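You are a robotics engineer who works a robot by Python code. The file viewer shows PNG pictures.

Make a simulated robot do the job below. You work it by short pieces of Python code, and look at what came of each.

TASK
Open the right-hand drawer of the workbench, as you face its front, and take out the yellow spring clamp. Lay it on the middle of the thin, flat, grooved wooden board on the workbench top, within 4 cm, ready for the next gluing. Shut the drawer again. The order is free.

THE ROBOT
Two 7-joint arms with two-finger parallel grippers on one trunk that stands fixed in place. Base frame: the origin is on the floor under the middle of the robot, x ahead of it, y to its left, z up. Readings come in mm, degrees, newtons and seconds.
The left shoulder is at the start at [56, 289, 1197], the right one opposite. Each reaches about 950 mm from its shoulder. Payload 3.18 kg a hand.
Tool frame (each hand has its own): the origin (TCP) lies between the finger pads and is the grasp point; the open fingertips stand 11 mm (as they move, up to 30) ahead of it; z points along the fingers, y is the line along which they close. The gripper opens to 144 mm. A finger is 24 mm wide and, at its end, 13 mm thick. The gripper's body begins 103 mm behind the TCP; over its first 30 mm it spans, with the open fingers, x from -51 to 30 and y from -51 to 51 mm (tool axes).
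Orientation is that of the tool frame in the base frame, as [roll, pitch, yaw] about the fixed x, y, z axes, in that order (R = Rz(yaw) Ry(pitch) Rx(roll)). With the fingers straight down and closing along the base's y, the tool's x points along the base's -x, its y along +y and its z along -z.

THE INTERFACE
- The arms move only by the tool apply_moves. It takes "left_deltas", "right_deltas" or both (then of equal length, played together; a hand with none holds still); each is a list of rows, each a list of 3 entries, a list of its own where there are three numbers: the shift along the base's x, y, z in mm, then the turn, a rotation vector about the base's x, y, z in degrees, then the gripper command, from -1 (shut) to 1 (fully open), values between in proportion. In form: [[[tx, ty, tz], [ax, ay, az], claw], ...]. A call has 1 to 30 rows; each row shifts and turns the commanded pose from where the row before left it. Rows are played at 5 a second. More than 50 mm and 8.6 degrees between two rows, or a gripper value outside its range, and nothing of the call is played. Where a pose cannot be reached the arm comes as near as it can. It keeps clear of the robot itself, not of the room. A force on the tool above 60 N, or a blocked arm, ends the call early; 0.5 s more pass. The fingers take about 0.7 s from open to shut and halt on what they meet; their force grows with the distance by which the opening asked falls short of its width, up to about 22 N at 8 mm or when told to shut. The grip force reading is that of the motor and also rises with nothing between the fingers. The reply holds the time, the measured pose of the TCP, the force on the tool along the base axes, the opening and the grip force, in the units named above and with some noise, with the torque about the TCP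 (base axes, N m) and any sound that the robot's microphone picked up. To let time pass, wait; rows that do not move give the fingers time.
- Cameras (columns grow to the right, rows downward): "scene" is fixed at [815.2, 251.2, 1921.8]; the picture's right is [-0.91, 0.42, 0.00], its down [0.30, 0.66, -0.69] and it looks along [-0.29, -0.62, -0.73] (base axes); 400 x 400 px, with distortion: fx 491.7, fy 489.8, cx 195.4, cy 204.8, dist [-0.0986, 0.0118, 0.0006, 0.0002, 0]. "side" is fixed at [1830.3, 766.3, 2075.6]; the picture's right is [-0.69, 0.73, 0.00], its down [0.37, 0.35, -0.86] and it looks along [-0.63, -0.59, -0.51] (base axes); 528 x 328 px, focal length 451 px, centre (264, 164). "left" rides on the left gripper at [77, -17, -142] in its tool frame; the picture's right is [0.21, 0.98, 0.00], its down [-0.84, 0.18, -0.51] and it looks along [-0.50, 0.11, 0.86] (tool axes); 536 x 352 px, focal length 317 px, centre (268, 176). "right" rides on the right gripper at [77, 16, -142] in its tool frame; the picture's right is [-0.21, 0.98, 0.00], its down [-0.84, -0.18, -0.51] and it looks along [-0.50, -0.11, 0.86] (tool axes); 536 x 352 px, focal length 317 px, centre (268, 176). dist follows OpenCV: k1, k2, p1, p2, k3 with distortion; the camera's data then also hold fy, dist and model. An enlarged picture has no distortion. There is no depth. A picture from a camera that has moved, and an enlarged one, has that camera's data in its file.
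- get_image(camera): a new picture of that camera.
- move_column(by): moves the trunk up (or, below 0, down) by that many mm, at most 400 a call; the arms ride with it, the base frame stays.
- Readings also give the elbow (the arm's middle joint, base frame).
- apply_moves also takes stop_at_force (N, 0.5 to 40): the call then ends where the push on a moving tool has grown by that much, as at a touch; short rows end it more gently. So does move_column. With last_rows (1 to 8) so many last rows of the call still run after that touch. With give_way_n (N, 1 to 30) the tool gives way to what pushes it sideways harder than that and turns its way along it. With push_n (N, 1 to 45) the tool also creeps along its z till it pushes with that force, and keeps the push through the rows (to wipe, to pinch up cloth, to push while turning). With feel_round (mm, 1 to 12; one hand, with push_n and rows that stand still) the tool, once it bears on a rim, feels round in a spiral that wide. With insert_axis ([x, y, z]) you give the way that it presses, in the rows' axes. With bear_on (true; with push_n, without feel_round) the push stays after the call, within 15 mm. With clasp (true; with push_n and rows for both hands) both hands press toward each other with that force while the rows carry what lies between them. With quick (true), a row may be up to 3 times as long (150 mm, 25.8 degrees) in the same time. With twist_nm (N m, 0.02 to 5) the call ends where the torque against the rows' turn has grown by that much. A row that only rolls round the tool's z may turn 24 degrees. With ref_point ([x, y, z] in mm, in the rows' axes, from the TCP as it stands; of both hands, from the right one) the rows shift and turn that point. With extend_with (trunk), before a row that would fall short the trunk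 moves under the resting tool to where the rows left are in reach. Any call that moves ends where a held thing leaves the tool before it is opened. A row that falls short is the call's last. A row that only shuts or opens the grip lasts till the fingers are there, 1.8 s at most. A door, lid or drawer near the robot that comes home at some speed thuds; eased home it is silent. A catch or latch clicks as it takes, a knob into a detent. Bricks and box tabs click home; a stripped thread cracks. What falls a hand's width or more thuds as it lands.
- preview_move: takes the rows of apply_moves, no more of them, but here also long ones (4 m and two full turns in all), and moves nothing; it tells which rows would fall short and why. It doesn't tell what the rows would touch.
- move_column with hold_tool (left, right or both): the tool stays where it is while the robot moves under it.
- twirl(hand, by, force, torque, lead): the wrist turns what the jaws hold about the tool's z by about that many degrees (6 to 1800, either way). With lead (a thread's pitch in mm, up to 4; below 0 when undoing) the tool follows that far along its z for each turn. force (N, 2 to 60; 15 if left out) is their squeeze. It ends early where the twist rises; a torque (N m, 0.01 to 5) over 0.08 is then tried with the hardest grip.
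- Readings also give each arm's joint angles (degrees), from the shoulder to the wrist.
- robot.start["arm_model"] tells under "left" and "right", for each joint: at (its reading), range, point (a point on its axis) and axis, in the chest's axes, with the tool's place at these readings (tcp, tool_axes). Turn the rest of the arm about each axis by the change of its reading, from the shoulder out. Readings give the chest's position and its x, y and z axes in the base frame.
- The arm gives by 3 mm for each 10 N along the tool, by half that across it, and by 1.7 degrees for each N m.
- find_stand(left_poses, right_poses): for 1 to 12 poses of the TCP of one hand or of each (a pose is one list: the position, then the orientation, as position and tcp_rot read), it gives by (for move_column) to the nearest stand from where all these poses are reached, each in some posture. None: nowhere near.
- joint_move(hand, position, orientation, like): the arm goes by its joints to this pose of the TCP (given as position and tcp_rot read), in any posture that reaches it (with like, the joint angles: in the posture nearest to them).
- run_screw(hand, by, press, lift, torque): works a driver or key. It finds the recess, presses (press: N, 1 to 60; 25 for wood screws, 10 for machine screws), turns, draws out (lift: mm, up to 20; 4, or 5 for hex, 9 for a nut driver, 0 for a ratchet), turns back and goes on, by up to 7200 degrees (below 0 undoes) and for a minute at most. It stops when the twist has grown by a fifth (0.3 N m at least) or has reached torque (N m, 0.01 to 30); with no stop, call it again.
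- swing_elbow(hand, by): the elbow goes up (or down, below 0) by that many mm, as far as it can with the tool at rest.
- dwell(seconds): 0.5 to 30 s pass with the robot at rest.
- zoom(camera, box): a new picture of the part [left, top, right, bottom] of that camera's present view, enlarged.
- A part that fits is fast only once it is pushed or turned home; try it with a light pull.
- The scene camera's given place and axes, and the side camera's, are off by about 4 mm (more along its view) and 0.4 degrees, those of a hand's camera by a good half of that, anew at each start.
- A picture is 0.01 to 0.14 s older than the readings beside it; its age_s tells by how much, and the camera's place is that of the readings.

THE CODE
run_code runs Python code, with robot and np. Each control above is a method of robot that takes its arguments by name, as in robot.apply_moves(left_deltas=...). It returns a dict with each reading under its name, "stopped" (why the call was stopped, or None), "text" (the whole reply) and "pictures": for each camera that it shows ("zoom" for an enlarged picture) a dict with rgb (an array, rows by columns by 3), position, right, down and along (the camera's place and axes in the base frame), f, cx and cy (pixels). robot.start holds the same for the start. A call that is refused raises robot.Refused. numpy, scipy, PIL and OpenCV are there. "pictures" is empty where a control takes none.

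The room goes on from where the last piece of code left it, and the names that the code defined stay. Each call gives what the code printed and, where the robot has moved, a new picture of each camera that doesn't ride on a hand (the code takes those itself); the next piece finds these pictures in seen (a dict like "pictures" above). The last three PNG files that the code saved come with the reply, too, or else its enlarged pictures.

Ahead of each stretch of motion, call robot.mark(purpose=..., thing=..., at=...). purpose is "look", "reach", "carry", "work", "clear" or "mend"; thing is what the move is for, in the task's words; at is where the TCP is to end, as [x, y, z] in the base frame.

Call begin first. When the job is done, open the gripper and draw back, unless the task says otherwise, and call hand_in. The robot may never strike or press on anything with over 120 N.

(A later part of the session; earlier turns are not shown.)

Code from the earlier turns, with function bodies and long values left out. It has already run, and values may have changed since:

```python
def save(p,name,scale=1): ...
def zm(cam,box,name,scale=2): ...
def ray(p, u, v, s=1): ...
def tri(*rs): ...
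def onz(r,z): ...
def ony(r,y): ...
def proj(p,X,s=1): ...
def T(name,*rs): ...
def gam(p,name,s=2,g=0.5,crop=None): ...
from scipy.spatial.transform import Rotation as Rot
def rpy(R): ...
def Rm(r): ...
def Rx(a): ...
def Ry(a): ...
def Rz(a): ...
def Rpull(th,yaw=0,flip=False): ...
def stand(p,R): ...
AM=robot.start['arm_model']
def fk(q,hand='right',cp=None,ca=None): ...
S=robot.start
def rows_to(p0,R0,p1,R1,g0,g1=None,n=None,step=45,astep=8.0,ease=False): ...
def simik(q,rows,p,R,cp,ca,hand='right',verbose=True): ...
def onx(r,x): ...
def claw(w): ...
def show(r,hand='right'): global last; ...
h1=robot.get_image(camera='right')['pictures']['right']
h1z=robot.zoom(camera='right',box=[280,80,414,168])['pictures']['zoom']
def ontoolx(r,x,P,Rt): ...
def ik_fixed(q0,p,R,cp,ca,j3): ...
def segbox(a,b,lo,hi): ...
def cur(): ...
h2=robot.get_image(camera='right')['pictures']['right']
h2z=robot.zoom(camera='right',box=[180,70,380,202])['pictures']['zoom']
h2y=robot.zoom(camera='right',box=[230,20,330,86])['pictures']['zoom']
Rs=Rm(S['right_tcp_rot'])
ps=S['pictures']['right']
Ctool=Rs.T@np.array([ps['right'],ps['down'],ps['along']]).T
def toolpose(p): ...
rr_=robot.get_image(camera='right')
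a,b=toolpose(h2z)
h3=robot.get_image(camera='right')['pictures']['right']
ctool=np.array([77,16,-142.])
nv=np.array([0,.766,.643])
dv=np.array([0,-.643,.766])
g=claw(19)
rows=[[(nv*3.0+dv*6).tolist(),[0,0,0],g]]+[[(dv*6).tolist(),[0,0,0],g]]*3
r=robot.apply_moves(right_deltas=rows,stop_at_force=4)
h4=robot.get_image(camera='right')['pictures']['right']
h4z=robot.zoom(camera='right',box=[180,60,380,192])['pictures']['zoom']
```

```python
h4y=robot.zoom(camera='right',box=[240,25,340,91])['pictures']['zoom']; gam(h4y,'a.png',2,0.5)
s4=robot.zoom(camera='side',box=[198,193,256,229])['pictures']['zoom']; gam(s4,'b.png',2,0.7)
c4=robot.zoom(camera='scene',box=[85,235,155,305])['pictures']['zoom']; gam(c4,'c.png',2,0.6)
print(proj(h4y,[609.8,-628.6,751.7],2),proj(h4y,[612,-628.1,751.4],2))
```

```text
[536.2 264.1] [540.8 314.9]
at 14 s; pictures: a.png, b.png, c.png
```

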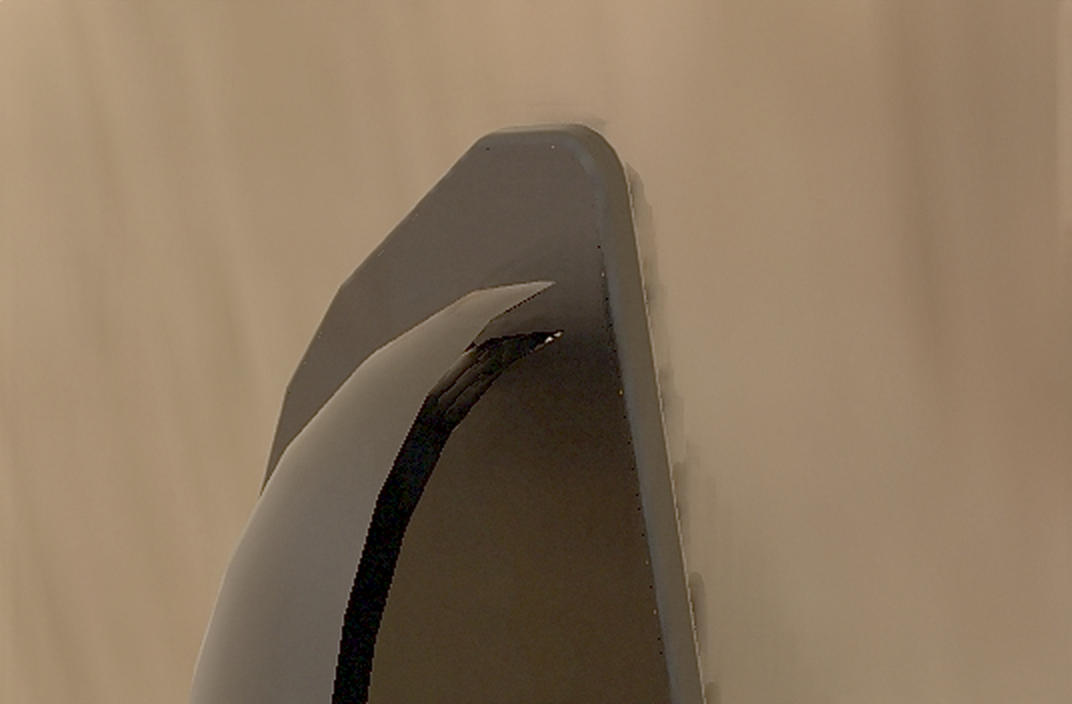

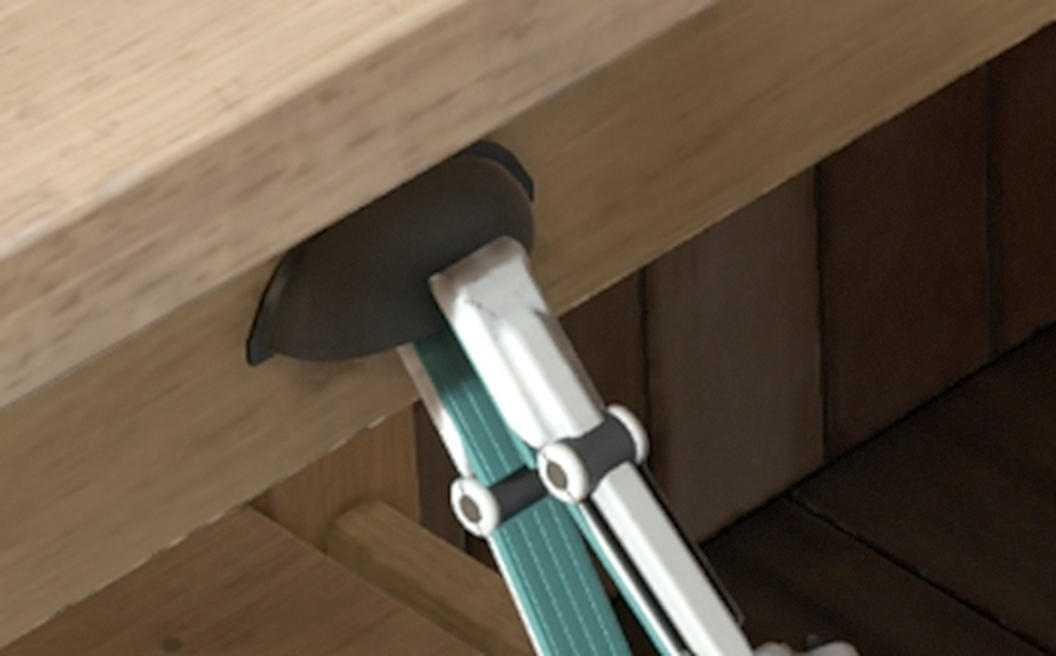

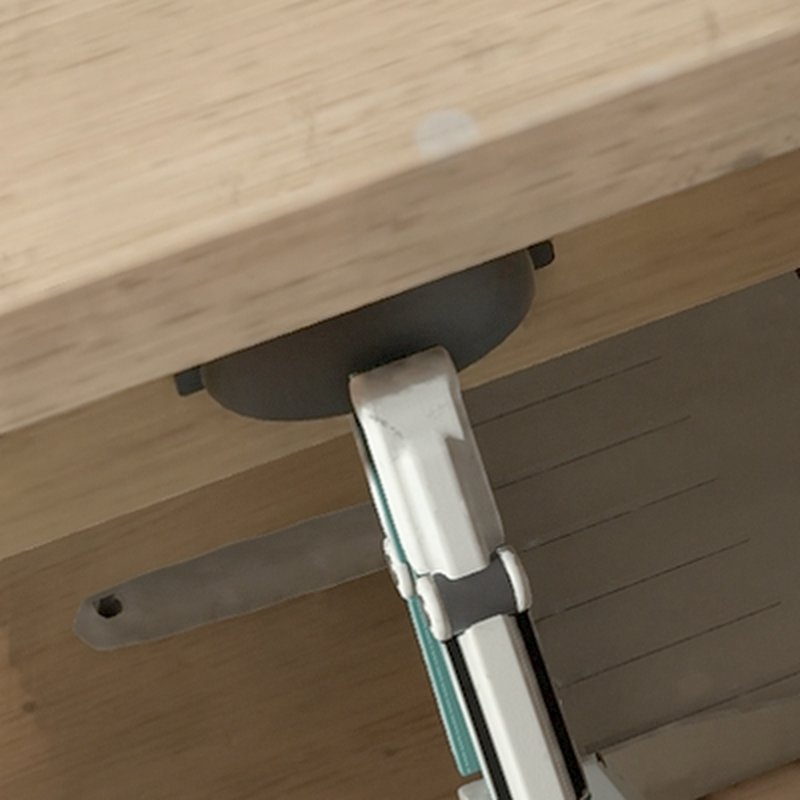

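```python
T('rim end',ray(h1z,628,168,2),ray(h2y,582,289,2),ray(h4y,554,283,2))
r=robot.apply_moves(right_deltas=[[(dv*2).tolist(),[0,0,0],g]]*3,stop_at_force=3); show(r)
r=robot.apply_moves(right_deltas=[[(-nv*0.8).tolist(),[0,0,0],-1]]+[[[0,0,0],[0,0,0],-1]]*2); show(r)
h5z=robot.zoom(camera='right',box=[180,60,380,192])['pictures']['zoom']; gam(h5z,'a.png',2,0.55)
```

```text
rim end all (array([ 610.4, -629.7,  752.4]), [0.5, 0.6, 0.6]) | pairs [array([ 609.8, -628.6,  751.7]), array([ 611. , -631.4,  753.5]), array([ 603.7, -601.1,  720.3])]
t 14.7 stopped None
  position [657.5, -595.4, 749.5]
  tcp_rot [-40.0, -0.3, 179.8]
  contact_force [0.5, 0.0, 0.9]
  torque [0.02, -0.01, 0.02]
  grip_width 18.7
  finger_force 0.1
  joint angles [64.5, 23.7, -9.7, 72.3, 27.5, 114.5, 142.9]
  elbow [329.2, -431.9, 608.4]
  chest [185.6, -1.1, 933.8] [0.67, 0.0, -0.7423] [-12.0, 357.0]
  extra {"right joints allow a turn about the tool's z of": [70.0, -130.0]}
t 15.7 stopped None
  position [659.3, -597.5, 748.4]
  tcp_rot [-39.8, 0.0, -179.9]
  contact_force [0.6, -2.0, 0.3]
  torque [-0.12, -0.13, 0.16]
  grip_width 12.5
  finger_force 21.9
  joint angles [64.5, 23.9, -9.7, 72.1, 27.4, 114.8, 143.4]
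  elbow [325.1, -430.8, 602.1]
  chest [185.8, -1.3, 933.8] [0.6698, 0.0002, -0.7425] [-12.0, 357.0]
  extra {"right joints allow a turn about the tool's z of": [60.0, -130.0]}
at 16 s; pictures: scene, side, a.png
```

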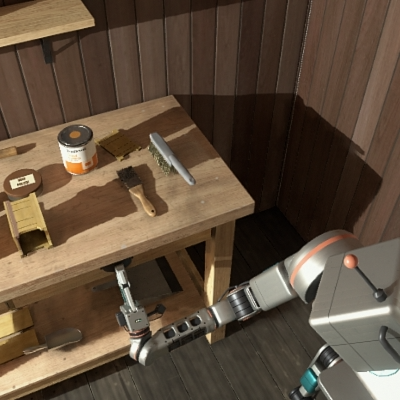

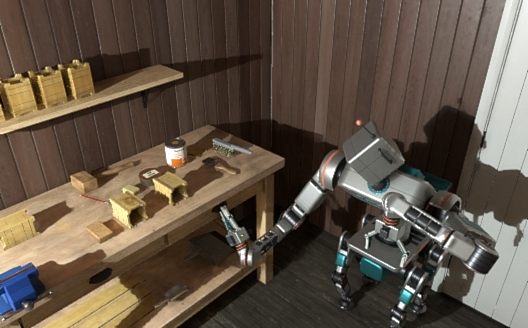

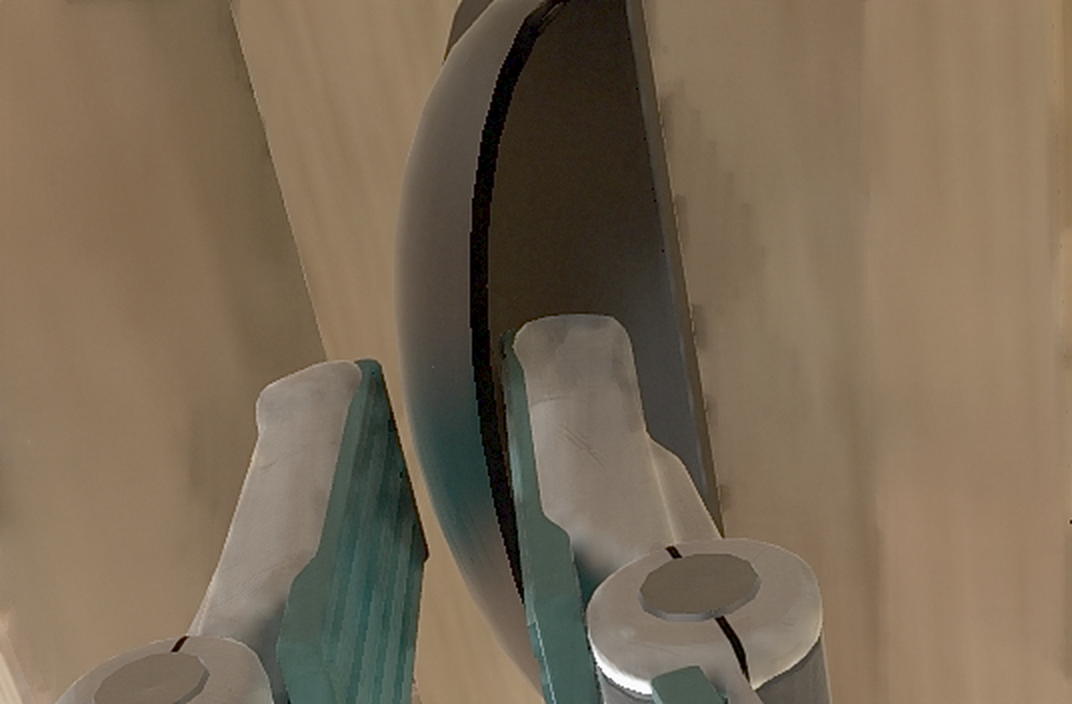

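```python
Pgrip=np.array(last['right_position'])
robot.mark(purpose='work',thing='right-hand drawer',at=[658,-377,749])
steps=[3,6,10,14,18,20,20,20,20,20,20,18,15,10,6]; print(sum(steps))
r=robot.apply_moves(right_deltas=[[[0,s,0],[0,0,0],-1] for s in steps]); show(r)
d1=zm('scene',[0,220,260,400],'a.png',2.5)
d2=zm('side',[150,170,310,270],'b.png',2)
h6z=robot.zoom(camera='right',box=[180,60,380,192])['pictures']['zoom']; gam(h6z,'c.png',1,0.55)
```

```text
220
t 19.1 stopped None
  position [659.6, -377.9, 749.0]
  tcp_rot [-39.8, 0.1, 180.0]
  contact_force [-3.3, -4.4, 0.9]
  torque [-0.17, -0.2, -0.11]
  grip_width 12.5
  finger_force 21.8
  joint angles [64.3, 1.9, -14.3, 76.1, 3.4, 120.5, 127.4]
  elbow [329.8, -292.4, 579.0]
  chest [185.4, -1.4, 934.0] [0.6705, 0.0002, -0.7419] [-12.0, 357.0]
  extra {"right joints allow a turn about the tool's z of": [90.0, 0.0]}
at 19 s; pictures: scene, side, a.png, b.png, c.png
```

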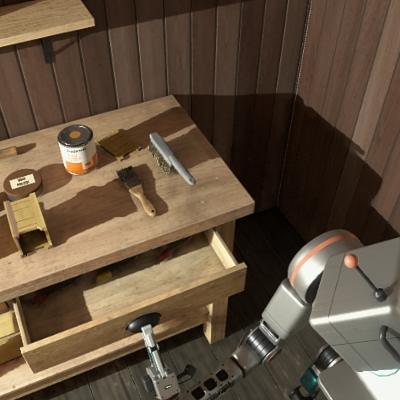

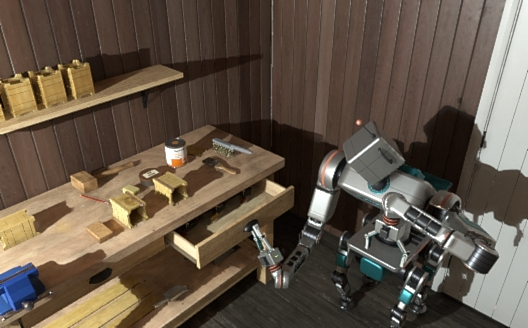

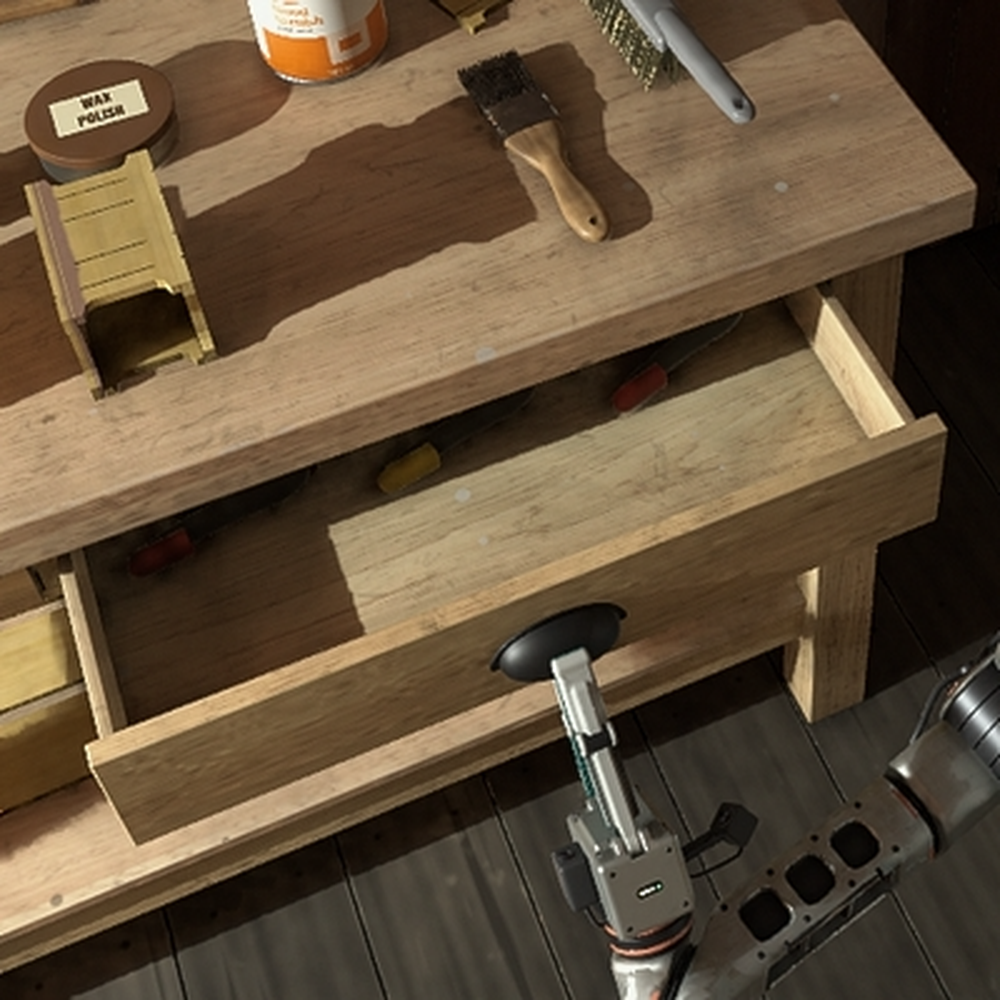

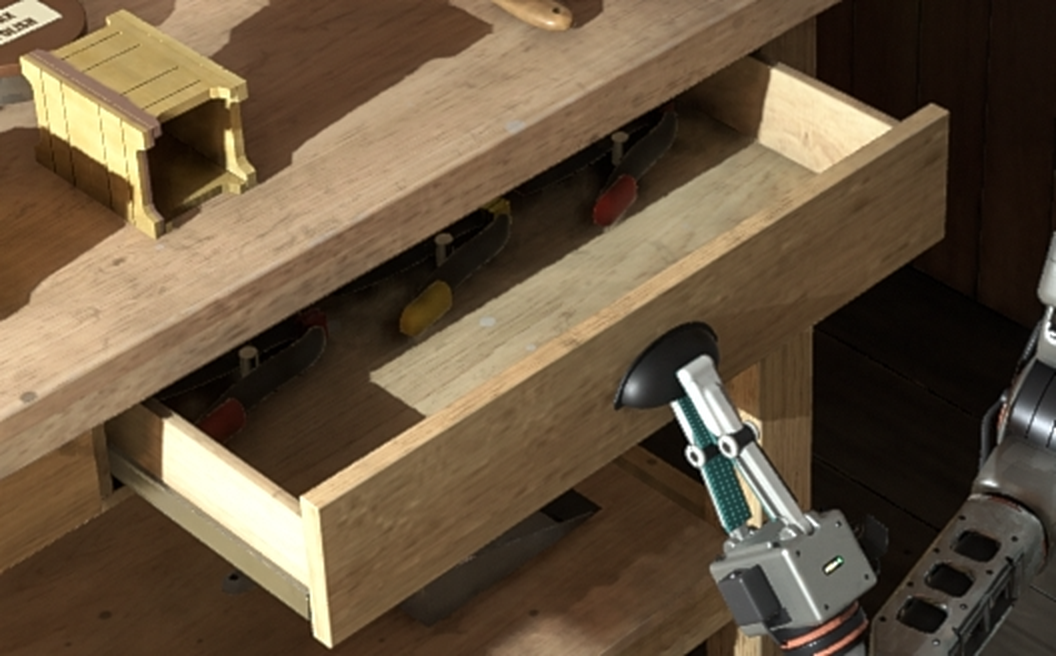

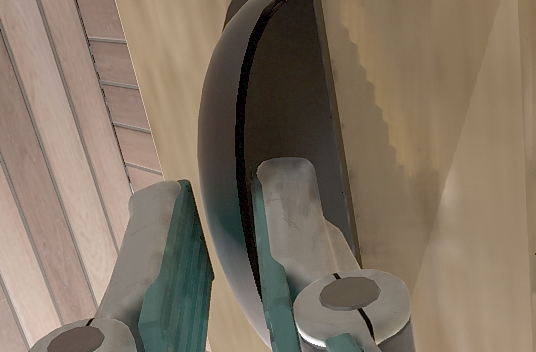

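```python
T('floor spot',ray(d1,462,495,2.5),ray(d2,487,322,2))
T('front top -x corner',ray(d1,947,431,2.5),ray(d2,948,111,2))
T('front top +x corner',ray(d1,94,766,2.5),ray(d2,319,507,2))
T('front top +x back corner',ray(d1,86,746,2.5),ray(d2,301,497,2))
T('front bot +x corner',ray(d1,135,845,2.5),ray(d2,332,648,2))
T('yellow handle',ray(d1,409,468,2.5),ray(d2,426,308,2))
print('pin',onz(ray(d2,444,238,2),735),'jaw',onz(ray(d2,497,206,2),730))
q=last['right_joint angles'];cp=last['chest position'];ca=last['chest axes']
for j3 in (-20,-14,-8,-3):
    for dd in (220,280,320,360,400):
        q,c=ik_fixed(q,np.array([659,-597.5+dd,749]),Rpull(50),cp,ca,j3)
        _,_,pts,_=fk(q,'right',cp,ca)
        lo=[342,-1000,700];hi=[980,-634+dd,825]
        print(j3,dd,q.round(0),round(c,1),pts[3].round(0),round(segbox(pts[1],pts[3],lo,hi)),round(segbox(pts[3],pts[5],lo,hi)))
print(robot.preview_move(right_deltas=[[[0,20,0],[0,0,0],-1]]*10)['text'])
e1=zm('scene',[210,220,380,390],'a.png',2.5)
e2=zm('side',[250,150,400,300],'b.png',2.5)
e3=robot.zoom(camera='side',box=[190,188,250,226])['pictures']['zoom']; gam(e3,'c.png',2,0.55)
```

```text
floor spot all (array([ 679.2, -588.1,  716.7]), [1.2, 1.2]) | pairs 
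front top -x corner all (array([ 349.7, -419.1,  823. ]), [0.7, 0.7]) | pairs 
front top +x corner all (array([ 970.4, -417.9,  821.6]), [0.3, 0.3]) | pairs 
front top +x back corner all (array([ 972.3, -433.6,  821.9]), [0.1, 0.1]) | pairs 
front bot +x corner all (array([ 972.1, -418.1,  703.3]), [1.3, 1.3]) | pairs 
yellow handle all (array([ 710.5, -620.1,  730.4]), [1.1, 1.1]) | pairs 
pin [ 646.5 -670.2  735. ] jaw [ 585.3 -677.2  730. ]
-20 220 [ 66.   5. -20.  76.   5. 125. 121.] 0.0 [ 337. -314.  582.] 118 155
-20 280 [ 66.  -2. -20.  73.  -3. 127. 119.] 0.0 [ 341. -267.  584.] 92 145
-20 320 [ 67.  -7. -20.  69.  -8. 130. 117.] 0.0 [ 345. -237.  589.] 75 136
-20 360 [ 68. -11. -20.  65. -15. 134. 114.] 0.0 [ 351. -207.  597.] 56 122
-20 400 [ 70. -16. -20.  60. -22. 140. 109.] 0.0 [ 358. -180.  609.] 37 105
-14 220 [ 64.   1. -14.  76.   3. 120. 128.] 0.0 [ 331. -291.  578.] 135 174
-14 280 [ 65.  -6. -14.  73.  -5. 123. 125.] 0.0 [ 334. -245.  583.] 108 160
-14 320 [ 66. -11. -14.  69. -11. 126. 123.] 0.0 [ 338. -215.  590.] 89 148
-14 360 [ 67. -15. -14.  65. -17. 130. 120.] 0.0 [ 344. -188.  599.] 69 132
-14 400 [ 69. -19. -14.  60. -25. 136. 115.] 0.0 [ 351. -163.  612.] 49 113
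-8 220 [ 63.  -3.  -8.  76.   1. 115. 134.] 0.0 [ 326. -266.  577.] 152 193
-8 280 [ 64. -10.  -8.  73.  -8. 119. 131.] 0.0 [ 329. -222.  585.] 123 176
-8 320 [ 65. -15.  -8.  69. -14. 122. 129.] 0.0 [ 333. -194.  593.] 103 161
-8 360 [ 67. -19.  -8.  65. -21. 127. 125.] 0.0 [ 338. -169.  604.] 82 143
-8 400 [ 69. -23.  -8.  60. -28. 133. 120.] 0.0 [ 346. -147.  617.] 60 121
-3 220 [ 63.  -7.  -3.  76.  -2. 112. 139.] 0.0 [ 324. -246.  579.] 165 208
-3 280 [ 64. -14.  -3.  73. -11. 116. 136.] 0.0 [ 326. -202.  588.] 134 189
-3 320 [ 65. -18.  -3.  69. -17. 120. 134.] 0.0 [ 330. -176.  597.] 112 172
-3 360 [ 66. -22.  -3.  65. -24. 125. 130.] 0.0 [ 335. -153.  609.] 90 152
-3 400 [ 69. -23.  -7.  60. -28. 133. 121.] 2.1 [ 345. -144.  618.] 61 122
every row is in reach
at 19 s; pictures: scene, side, a.png, b.png, c.png
```

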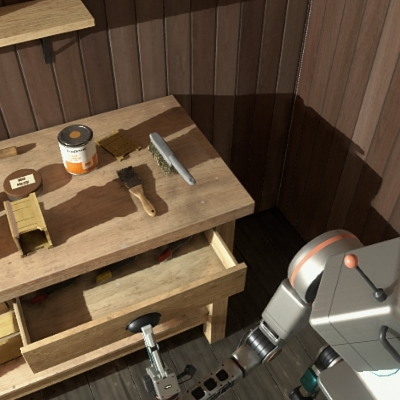

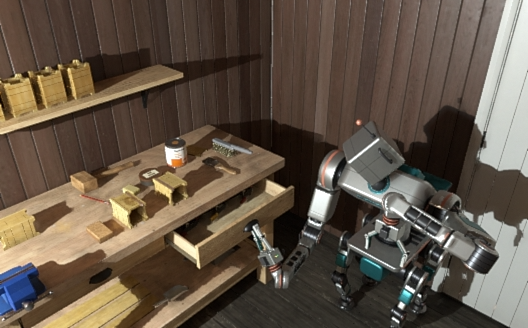

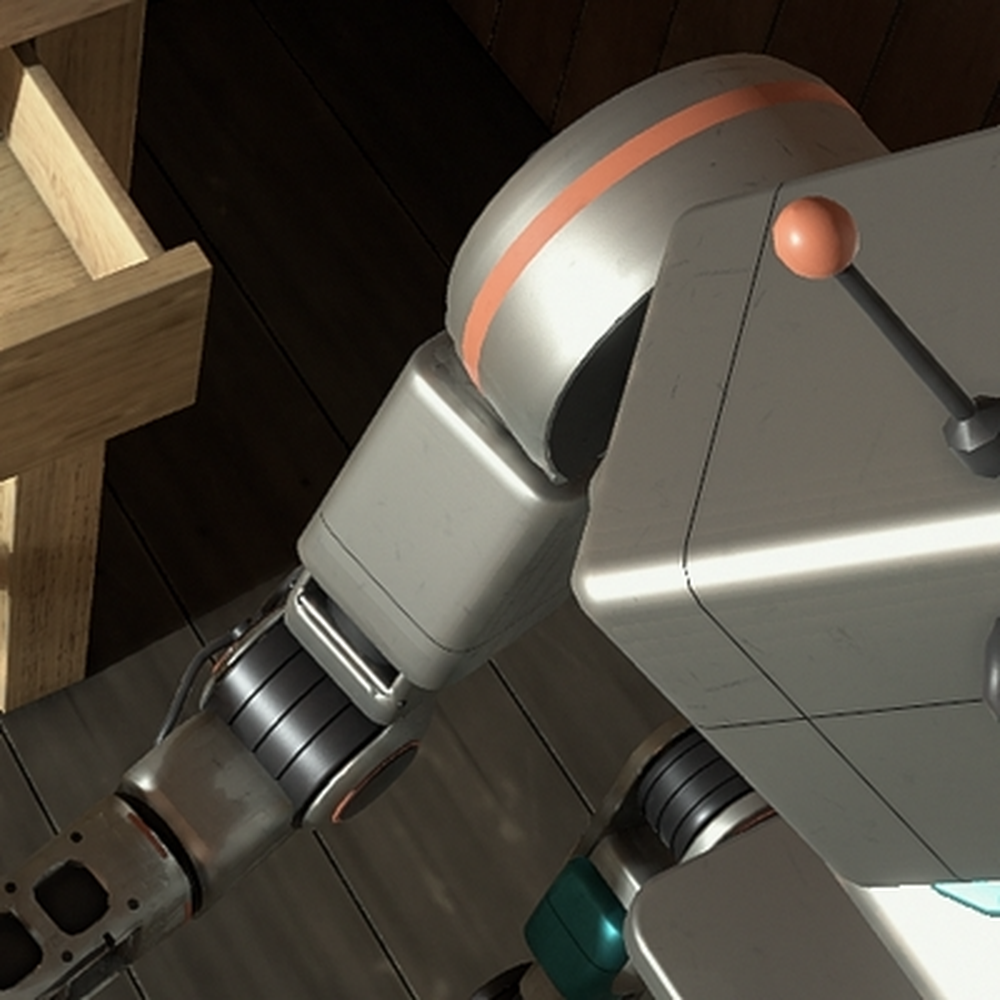

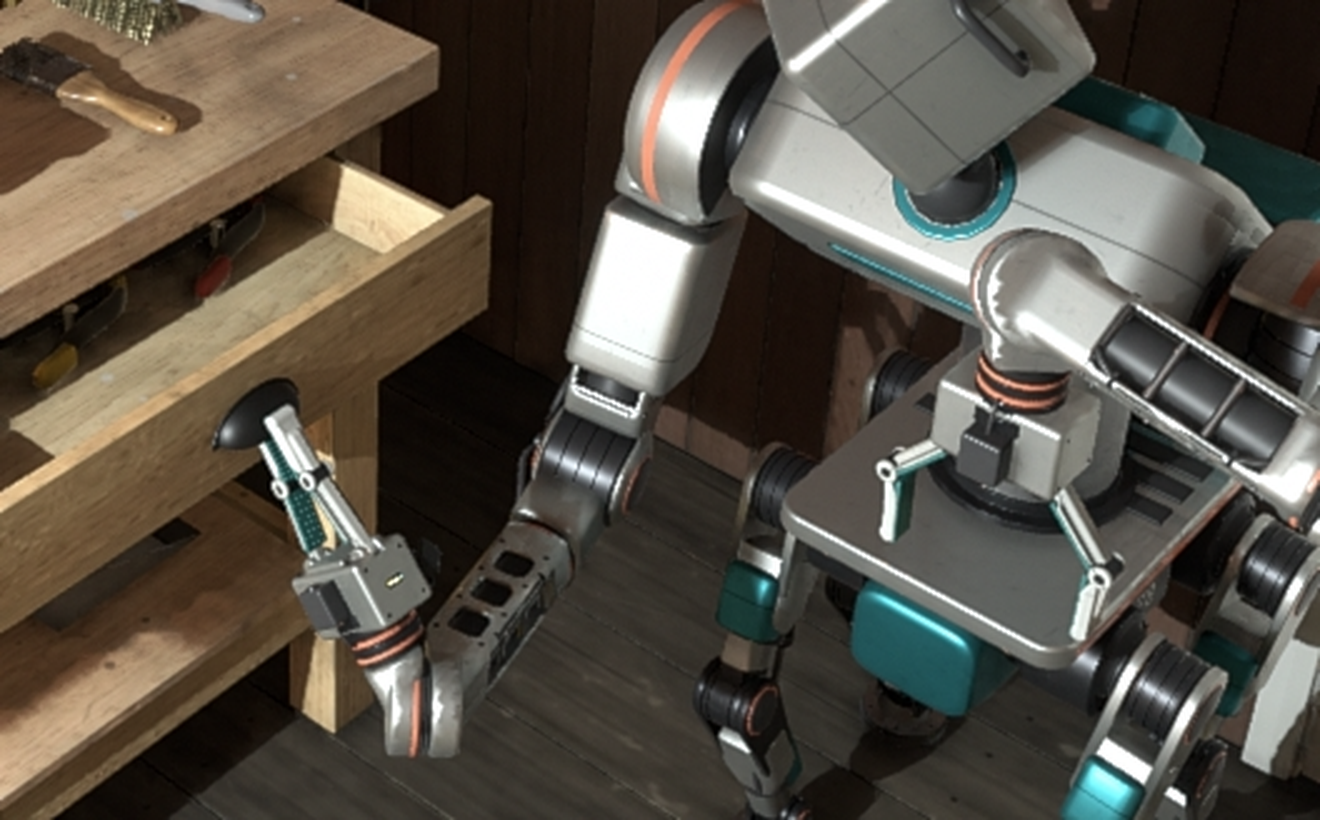

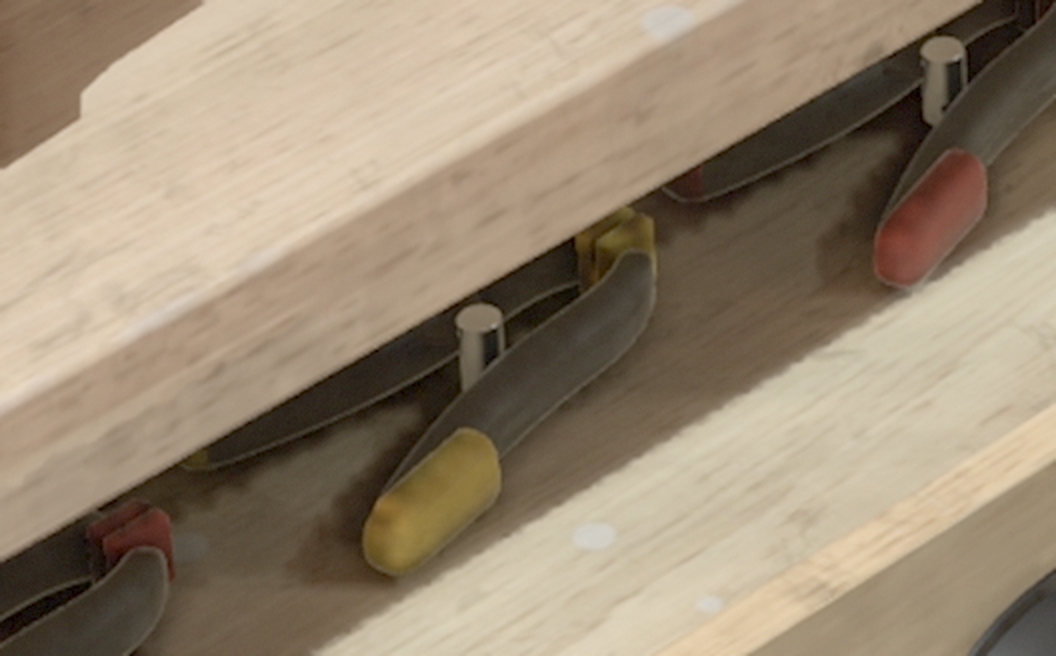

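```python
E=[]
for a,b in [((415,362),(611,203)),((298,548),(566,357)),((290,595),(570,388)),((215,680),(533,462)),((556,500),(697,238)),((430,688),(652,392))]:
    X,e=tri(ray(e1,*a,2.5),ray(e2,*b,2.5)); print(X,e); E.append(X)
E=np.array(E)
def linkT(q,n,cp,ca,hand='right'):
    m=AM[hand]; R=np.eye(3); t=np.zeros(3)
    for i in range(n):
        p=np.array(m['point'][i]); a=np.array(m['axis'][i]); a=a/np.linalg.norm(a)
        Ri=Rot.from_rotvec(a*np.radians(q[i]-m['at'][i])).as_matrix()
        t=t+R@(p-Ri@p); R=R@Ri
    C=np.array(ca).T; return C@R, C@t+np.array(cp)
qn=last['right_joint angles']
R3,t3=linkT(qn,3,cp,ca); El=(E-t3)@R3
q=qn
for j3 in (-20,-16,-10,-5):
    for dd in (320,350,380,400):
        q,c=ik_fixed(q,np.array([659,-597.5+dd,749]),Rpull(50),cp,ca,j3)
        R3,t3=linkT(q,3,cp,ca); W=El@R3.T+t3
        lo=[349,-1000,703];hi=[980,-639+dd,823]
        print(j3,dd,q.round(0),round(c,1),[round(segbox(W[i],W[j],lo,hi)) for i,j in ((0,1),(1,2),(2,3),(1,5))])
```

```text
[ 297.3 -322.4  840.5] [1.2, 1.2]
[ 332.8 -336.3  679.1] [1.6, 1.6]
[ 339.4 -325.9  652.6] [2.7, 2.7]
[ 372.9 -335.9  577.2] [0.1, 0.1]
[ 273.2 -241.   827.4] [0.7, 0.7]
[ 311.  -248.8  671.1] [1.4, 1.4]
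-20 320 [ 67.  -7. -20.  69.  -8. 130. 117.] 0.0 [29, 35, 62, 35]
-20 350 [ 68. -10. -20.  66. -13. 133. 114.] 0.0 [14, 23, 51, 23]
-20 380 [ 69. -14. -20.  63. -18. 136. 112.] 0.0 [0, 11, 39, 11]
-20 400 [ 70. -16. -20.  60. -22. 140. 109.] 0.0 [0, 7, 31, 6]
-16 320 [ 66.  -9. -16.  69. -10. 127. 121.] 0.0 [37, 44, 70, 44]
-16 350 [ 67. -13. -16.  66. -15. 130. 119.] 0.0 [21, 30, 58, 30]
-16 380 [ 69. -16. -16.  63. -20. 134. 116.] 0.0 [5, 16, 45, 16]
-16 400 [ 70. -18. -16.  60. -24. 137. 113.] 0.0 [0, 9, 35, 9]
-10 320 [ 65. -13. -10.  69. -13. 123. 127.] 0.0 [47, 58, 83, 58]
-10 350 [ 66. -16. -10.  66. -18. 127. 124.] 0.0 [32, 43, 69, 43]
-10 380 [ 68. -19. -10.  63. -23. 131. 121.] 0.0 [17, 26, 54, 26]
-10 400 [ 69. -21. -10.  60. -27. 134. 119.] 0.0 [6, 15, 43, 15]
-5 320 [ 65. -17.  -5.  69. -16. 121. 132.] 0.0 [54, 70, 94, 70]
-5 350 [ 66. -20.  -5.  66. -21. 124. 129.] 0.0 [40, 53, 79, 53]
-5 380 [ 67. -22.  -5.  63. -26. 129. 126.] 0.0 [25, 35, 62, 35]
-5 400 [ 69. -23.  -7.  60. -28. 133. 121.] 0.5 [12, 19, 47, 19]
at 19 s; pictures: none, as the robot has not moved
```

```python
robot.mark(purpose='work',thing='right-hand drawer',at=[659,-248,749])
r=robot.apply_moves(right_deltas=[[[-0.1,13,0],[0,0,0],-1] for s in range(10)],stop_at_force=15); show(r)
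def armclear(q,dd,cp,ca):
    R3,t3=linkT(q,3,cp,ca); W=El@R3.T+t3
    lo=[349,-1000,703];hi=[980,-639+dd,823]
    return [round(segbox(W[i],W[j],lo,hi)) for i,j in ((0,1),(1,2),(2,3),(1,5))]
dd=r['right_position'][1]+597.5; print(dd,armclear(r['right_joint angles'],dd,r['chest position'],r['chest axes']))
f1=robot.zoom(camera='scene',box=[95,255,175,335])['pictures']['zoom']; gam(f1,'a.png',2,0.7)
f2=robot.zoom(camera='side',box=[205,195,275,239])['pictures']['zoom']; gam(f2,'b.png',2,0.7)
f3=zm('scene',[210,230,380,400],'c.png',2)
```

```text
t 24.8 stopped None
  position [659.1, -253.0, 748.4]
  tcp_rot [-40.3, -0.1, -180.0]
  contact_force [4.5, -14.5, -0.8]
  torque [-0.06, -0.12, 0.17]
  grip_width 12.5
  finger_force 22.1
  joint angles [68.8, -6.7, -24.8, 67.8, -10.2, 135.4, 109.7]
  elbow [354.1, -232.9, 593.7]
  chest [185.9, -1.5, 933.8] [0.67, 0.0003, -0.7424] [-12.0, 357.0]
  extra {"right joints allow a turn about the tool's z of": [90.0, -10.0], 'the right upper arm leant on something, up to 9 N': ''}
344.5 [9, 17, 45, 17]
at 25 s; pictures: scene, side, a.png, b.png, c.png
```

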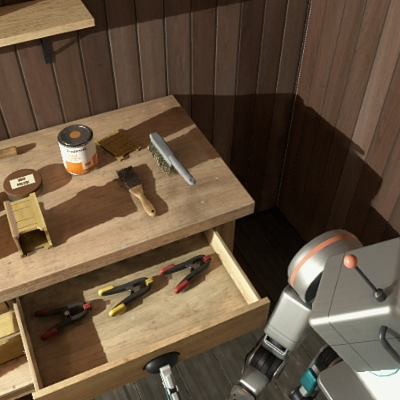

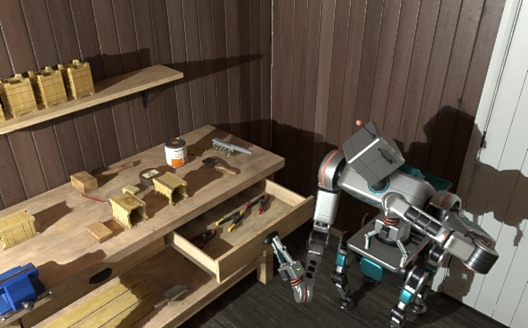

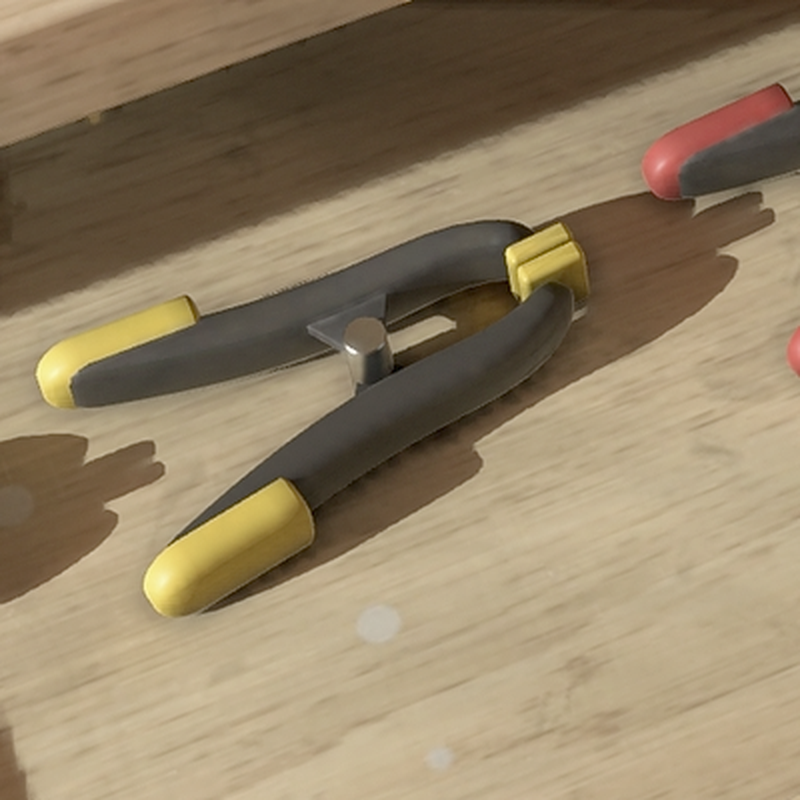

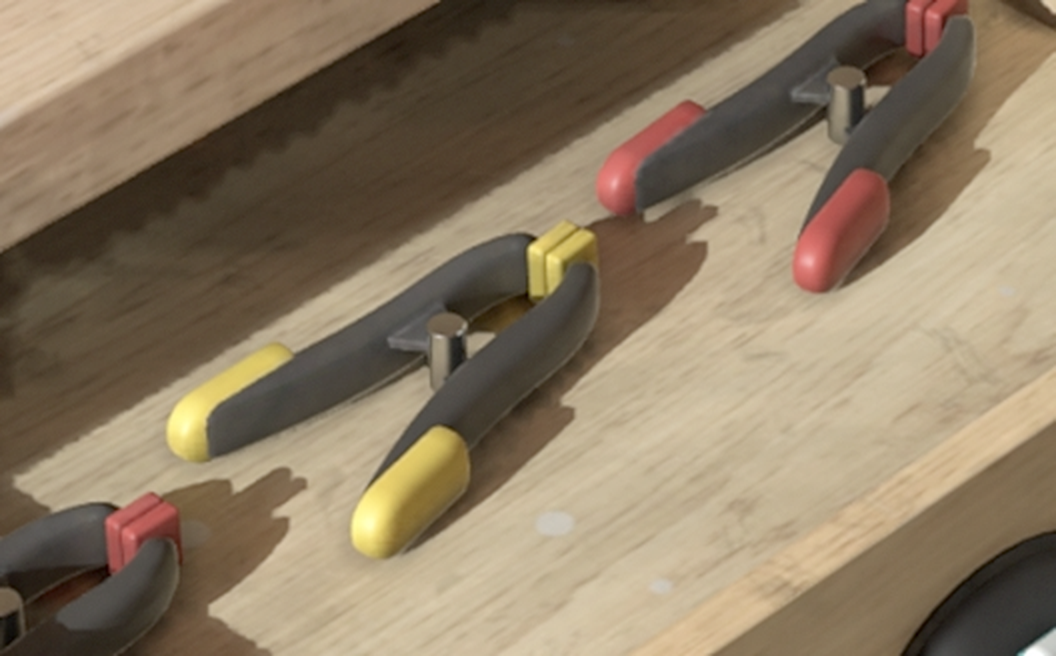

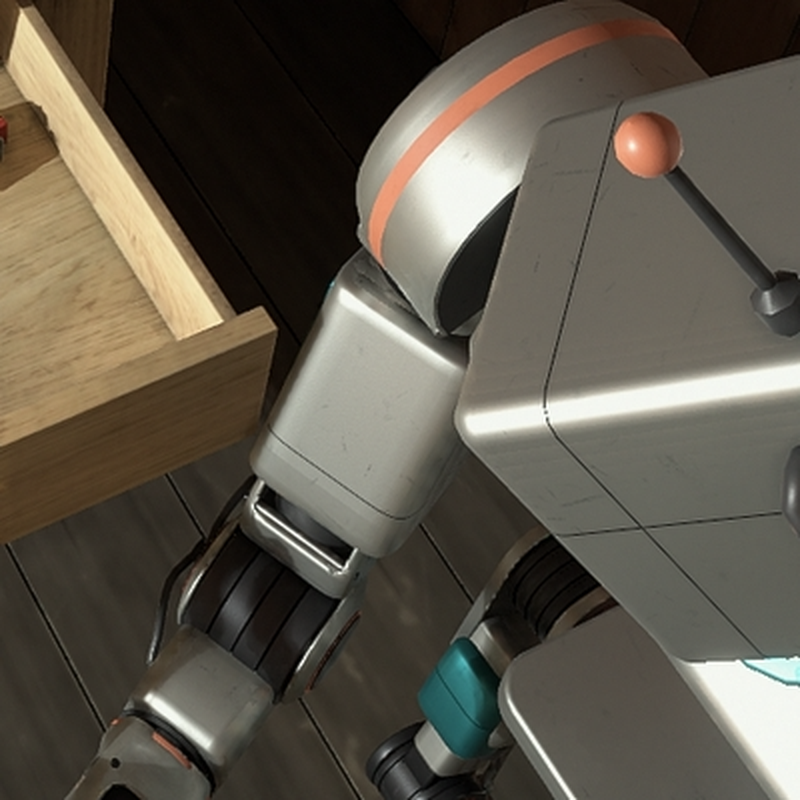

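```python
def Rgr(tilt=42,lean=0,yaw=0):
    return Rz(yaw)@Rx(-lean)@Ry(-tilt)@np.diag([1.,-1,-1])
P,Rt=cur(); q=last['right_joint angles']; cp=last['chest position'];ca=last['chest axes']
rv=Rot.from_matrix(Rgr()@Rt.T).as_rotvec(degrees=True); print(rv,np.linalg.norm(rv))
for f in (0,.2,.4,.6,.8,1): print(f,(Rot.from_rotvec(rv*f,degrees=True).as_matrix()@Rt)[:,2].round(2))
Rmid=Rot.from_rotvec(rv*0.3,degrees=True).as_matrix()@Rt
g=claw(20)
rowsA=[[[0,-4,0],[0,0,0],g],[[0,0,0],[0,0,0],g],[(-dv*14).tolist(),[0,0,0],g],[(-dv*22).tolist(),[0,0,0],g]]
PA=P+[0,0,0]-dv*36
rowsB=rows_to(PA,Rt,[630,-160,720],Rmid,g,claw(40),n=6)
p=P.copy();R=Rt.copy();qq=np.array(q)
for row in rowsA[1:]+rowsB:
    qq,p,R=simik(qq,[row],p,R,cp,ca)
    q2,_=ik_fixed(qq,p,R,cp,ca,qq[2]-6)
    print('     ',armclear(qq,345,cp,ca),armclear(q2,345,cp,ca))
print(robot.preview_move(right_deltas=rowsA+rowsB)['text'])
```

```text
[-18.39332546 130.83779424  48.04151837] 140.5874471986213
0 [ 0.   -0.65  0.76]
0.2 [ 0.45 -0.56  0.7 ]
0.4 [ 0.79 -0.42  0.44]
0.6 [ 0.97 -0.25  0.05]
0.8 [ 0.92 -0.1  -0.38]
1 [ 0.67  0.   -0.74]
[ 69.  -7. -25.  67. -11. 136. 110.] elbow [ 355. -233.  593.] wrist [659. -91. 557.] 0.0
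      [9, 17, 45, 17] [2, 7, 35, 7]
[ 69.  -9. -24.  64. -14. 139. 109.] elbow [ 356. -222.  596.] wrist [659. -82. 546.] 0.0
      [14, 22, 49, 22] [8, 11, 39, 11]
[ 70. -12. -21.  58. -20. 144. 108.] elbow [ 359. -205.  602.] wrist [659. -67. 529.] 0.0
      [22, 31, 57, 31] [17, 23, 47, 23]
[ 65.  -9. -27.  66. -10. 133. 109.] elbow [ 333. -219.  587.] wrist [625. -60. 528.] 0.0
      [24, 32, 60, 32] [15, 22, 50, 22]
[ 61.  -7. -32.  73.  -1. 123. 109.] elbow [ 309. -231.  575.] wrist [592. -53. 531.] 0.0
      [30, 41, 67, 41] [16, 27, 55, 27]
[ 58.  -5. -35.  79.   6. 115. 108.] elbow [ 285. -241.  567.] wrist [559. -47. 536.] 0.0
      [42, 54, 79, 54] [27, 38, 64, 38]
[ 54.  -3. -38.  86.  13. 107. 106.] elbow [ 262. -250.  561.] wrist [528. -43. 545.] 0.0
      [55, 68, 92, 68] [40, 52, 76, 52]
[ 51.  -2. -40.  92.  20.  99. 103.] elbow [ 240. -257.  557.] wrist [498. -39. 557.] 0.0
      [67, 83, 106, 83] [51, 65, 88, 65]
[ 47.  -1. -42.  98.  26.  92. 100.] elbow [ 219. -261.  555.] wrist [470. -36. 572.] 0.0
      [75, 98, 120, 98] [62, 77, 100, 77]
every row is in reach
at 25 s; pictures: scene, side
```

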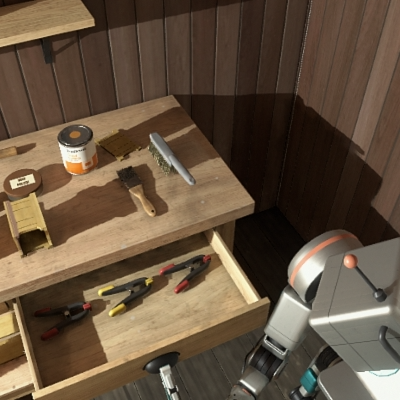

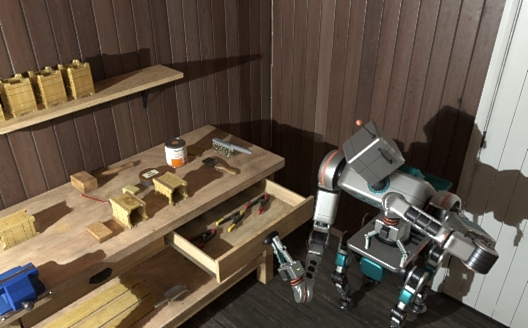

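```python
g=claw(21)
Rmid=Rot.from_rotvec(rv*0.27,degrees=True).as_matrix()@Rt
rowsA=[[[0,0,0],[0,0,0],g],[(-dv*6).tolist(),[0,0,0],g],[(-dv*12).tolist(),[0,0,0],g],[(-dv*18).tolist(),[0,0,0],g]]
PA=P+[0,5,0]-dv*36
rowsB=rows_to(PA,Rt,[635,-165,720],Rmid,g,claw(40),n=5)
robot.mark(purpose='clear',thing='right-hand drawer',at=[635,-165,720])
r=robot.apply_moves(right_deltas=rowsA+rowsB); show(r)
f1=robot.zoom(camera='scene',box=[95,255,175,335])['pictures']['zoom']; gam(f1,'a.png',2,0.7)
f2=robot.zoom(camera='side',box=[205,195,275,239])['pictures']['zoom']; gam(f2,'b.png',2,0.7)
```

```text
t 28.7 stopped None
  position [633.8, -164.2, 719.4]
  tcp_rot [-39.1, -36.0, -166.9]
  contact_force [-0.4, 0.4, 0.0]
  torque [-0.02, 0.04, 0.0]
  grip_width 39.6
  finger_force 0.0
  joint angles [61.3, 8.6, -57.7, 94.2, 27.9, 115.7, 83.7]
  elbow [298.8, -315.2, 570.1]
  chest [185.7, -1.1, 933.6] [0.6695, 0.0, -0.7428] [-13.0, 357.0]
  extra {"right joints allow a turn about the tool's z of": [130.0, 0.0], 'the right upper arm leant on something, up to 11 N': ''}
at 29 s; pictures: scene, side, a.png, b.png
```

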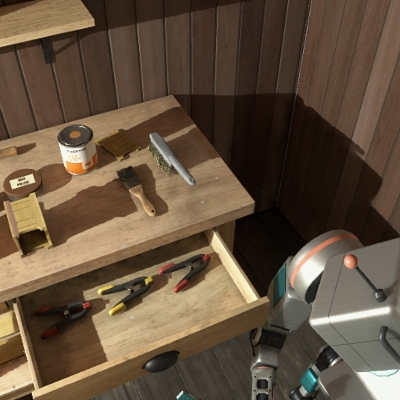

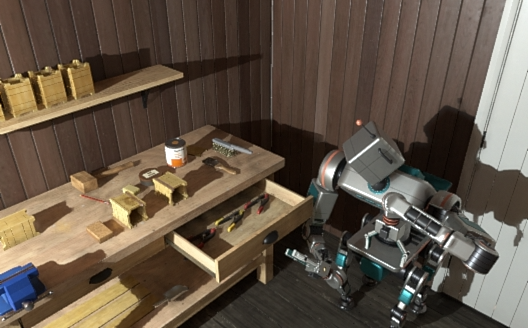

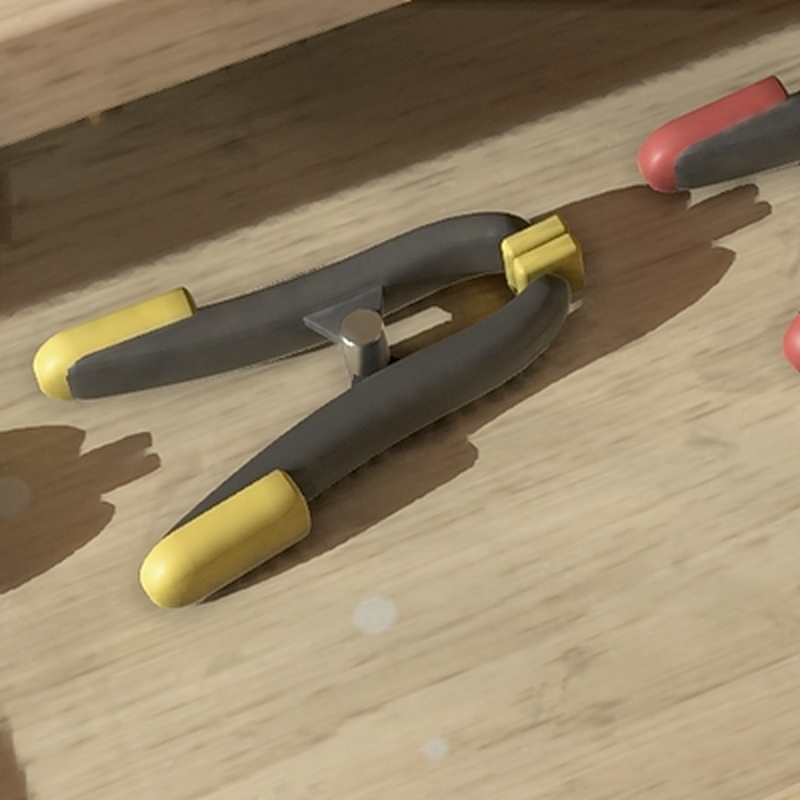

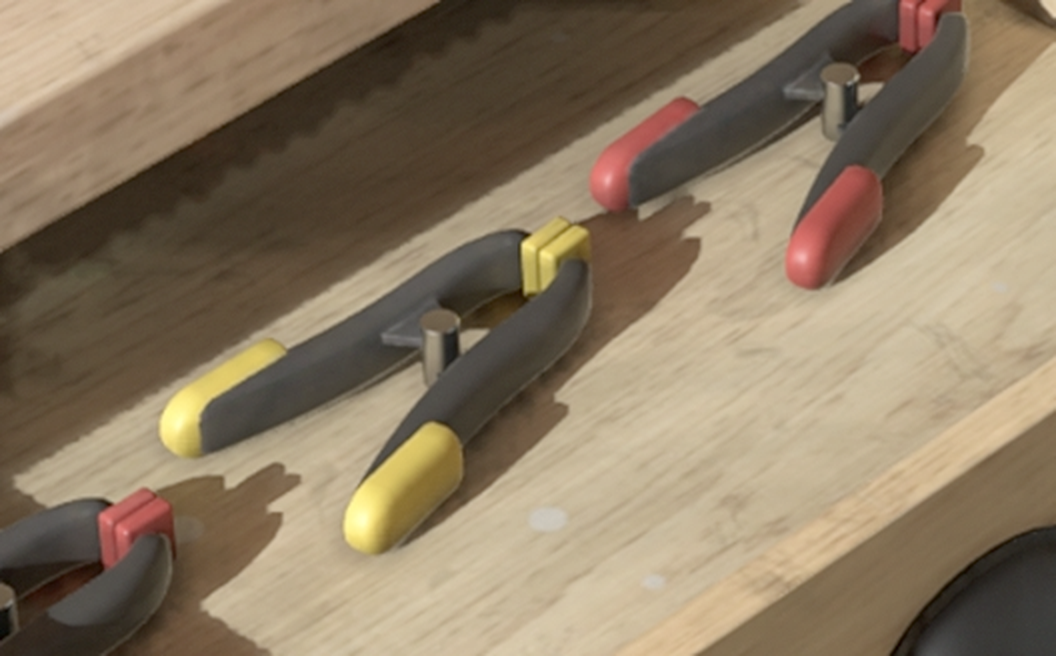

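```python
print(armclear(last['right_joint angles'],340,cp,ca))
e4=zm('scene',[220,260,360,400],'a.png',2.5)
e5=zm('side',[270,170,420,320],'b.png',2.5)
T('pin top',ray(f1,361,324,2),ray(f2,439,321,2))
T('jaw top',ray(f1,538,240,2),ray(f2,555,237,2))
T('handle near',ray(f1,172,577,2),ray(f2,371,524,2))
T('handle far',ray(f1,62,369,2),ray(f2,187,427,2))
T('floor spot',ray(f1,375,615,2),ray(f2,547,519,2))
T('floor spot2',ray(f1,436,748,2),ray(f2,654,582,2))
T('red far handle',ray(f1,665,163,2),ray(f2,614,183,2))
```

```text
[26, 35, 62, 35]
pin top all (array([ 652.1, -542.9,  741.3]), [1.4, 1.4]) | pairs 
jaw top all (array([ 594.9, -547.9,  742.1]), [1.8, 1.8]) | pairs 
handle near all (array([ 727.2, -495. ,  727.5]), [0.9, 0.9]) | pairs 
handle far all (array([ 734.9, -573.6,  728.4]), [1.1, 1.1]) | pairs 
floor spot all (array([ 678. , -466.2,  716.4]), [0.8, 0.8]) | pairs 
floor spot2 all (array([ 676.6, -419.7,  716.2]), [1.0, 1.0]) | pairs 
red far handle all (array([ 547.7, -567.5,  728.9]), [1.4, 1.4]) | pairs
at 29 s; pictures: a.png, b.png
```

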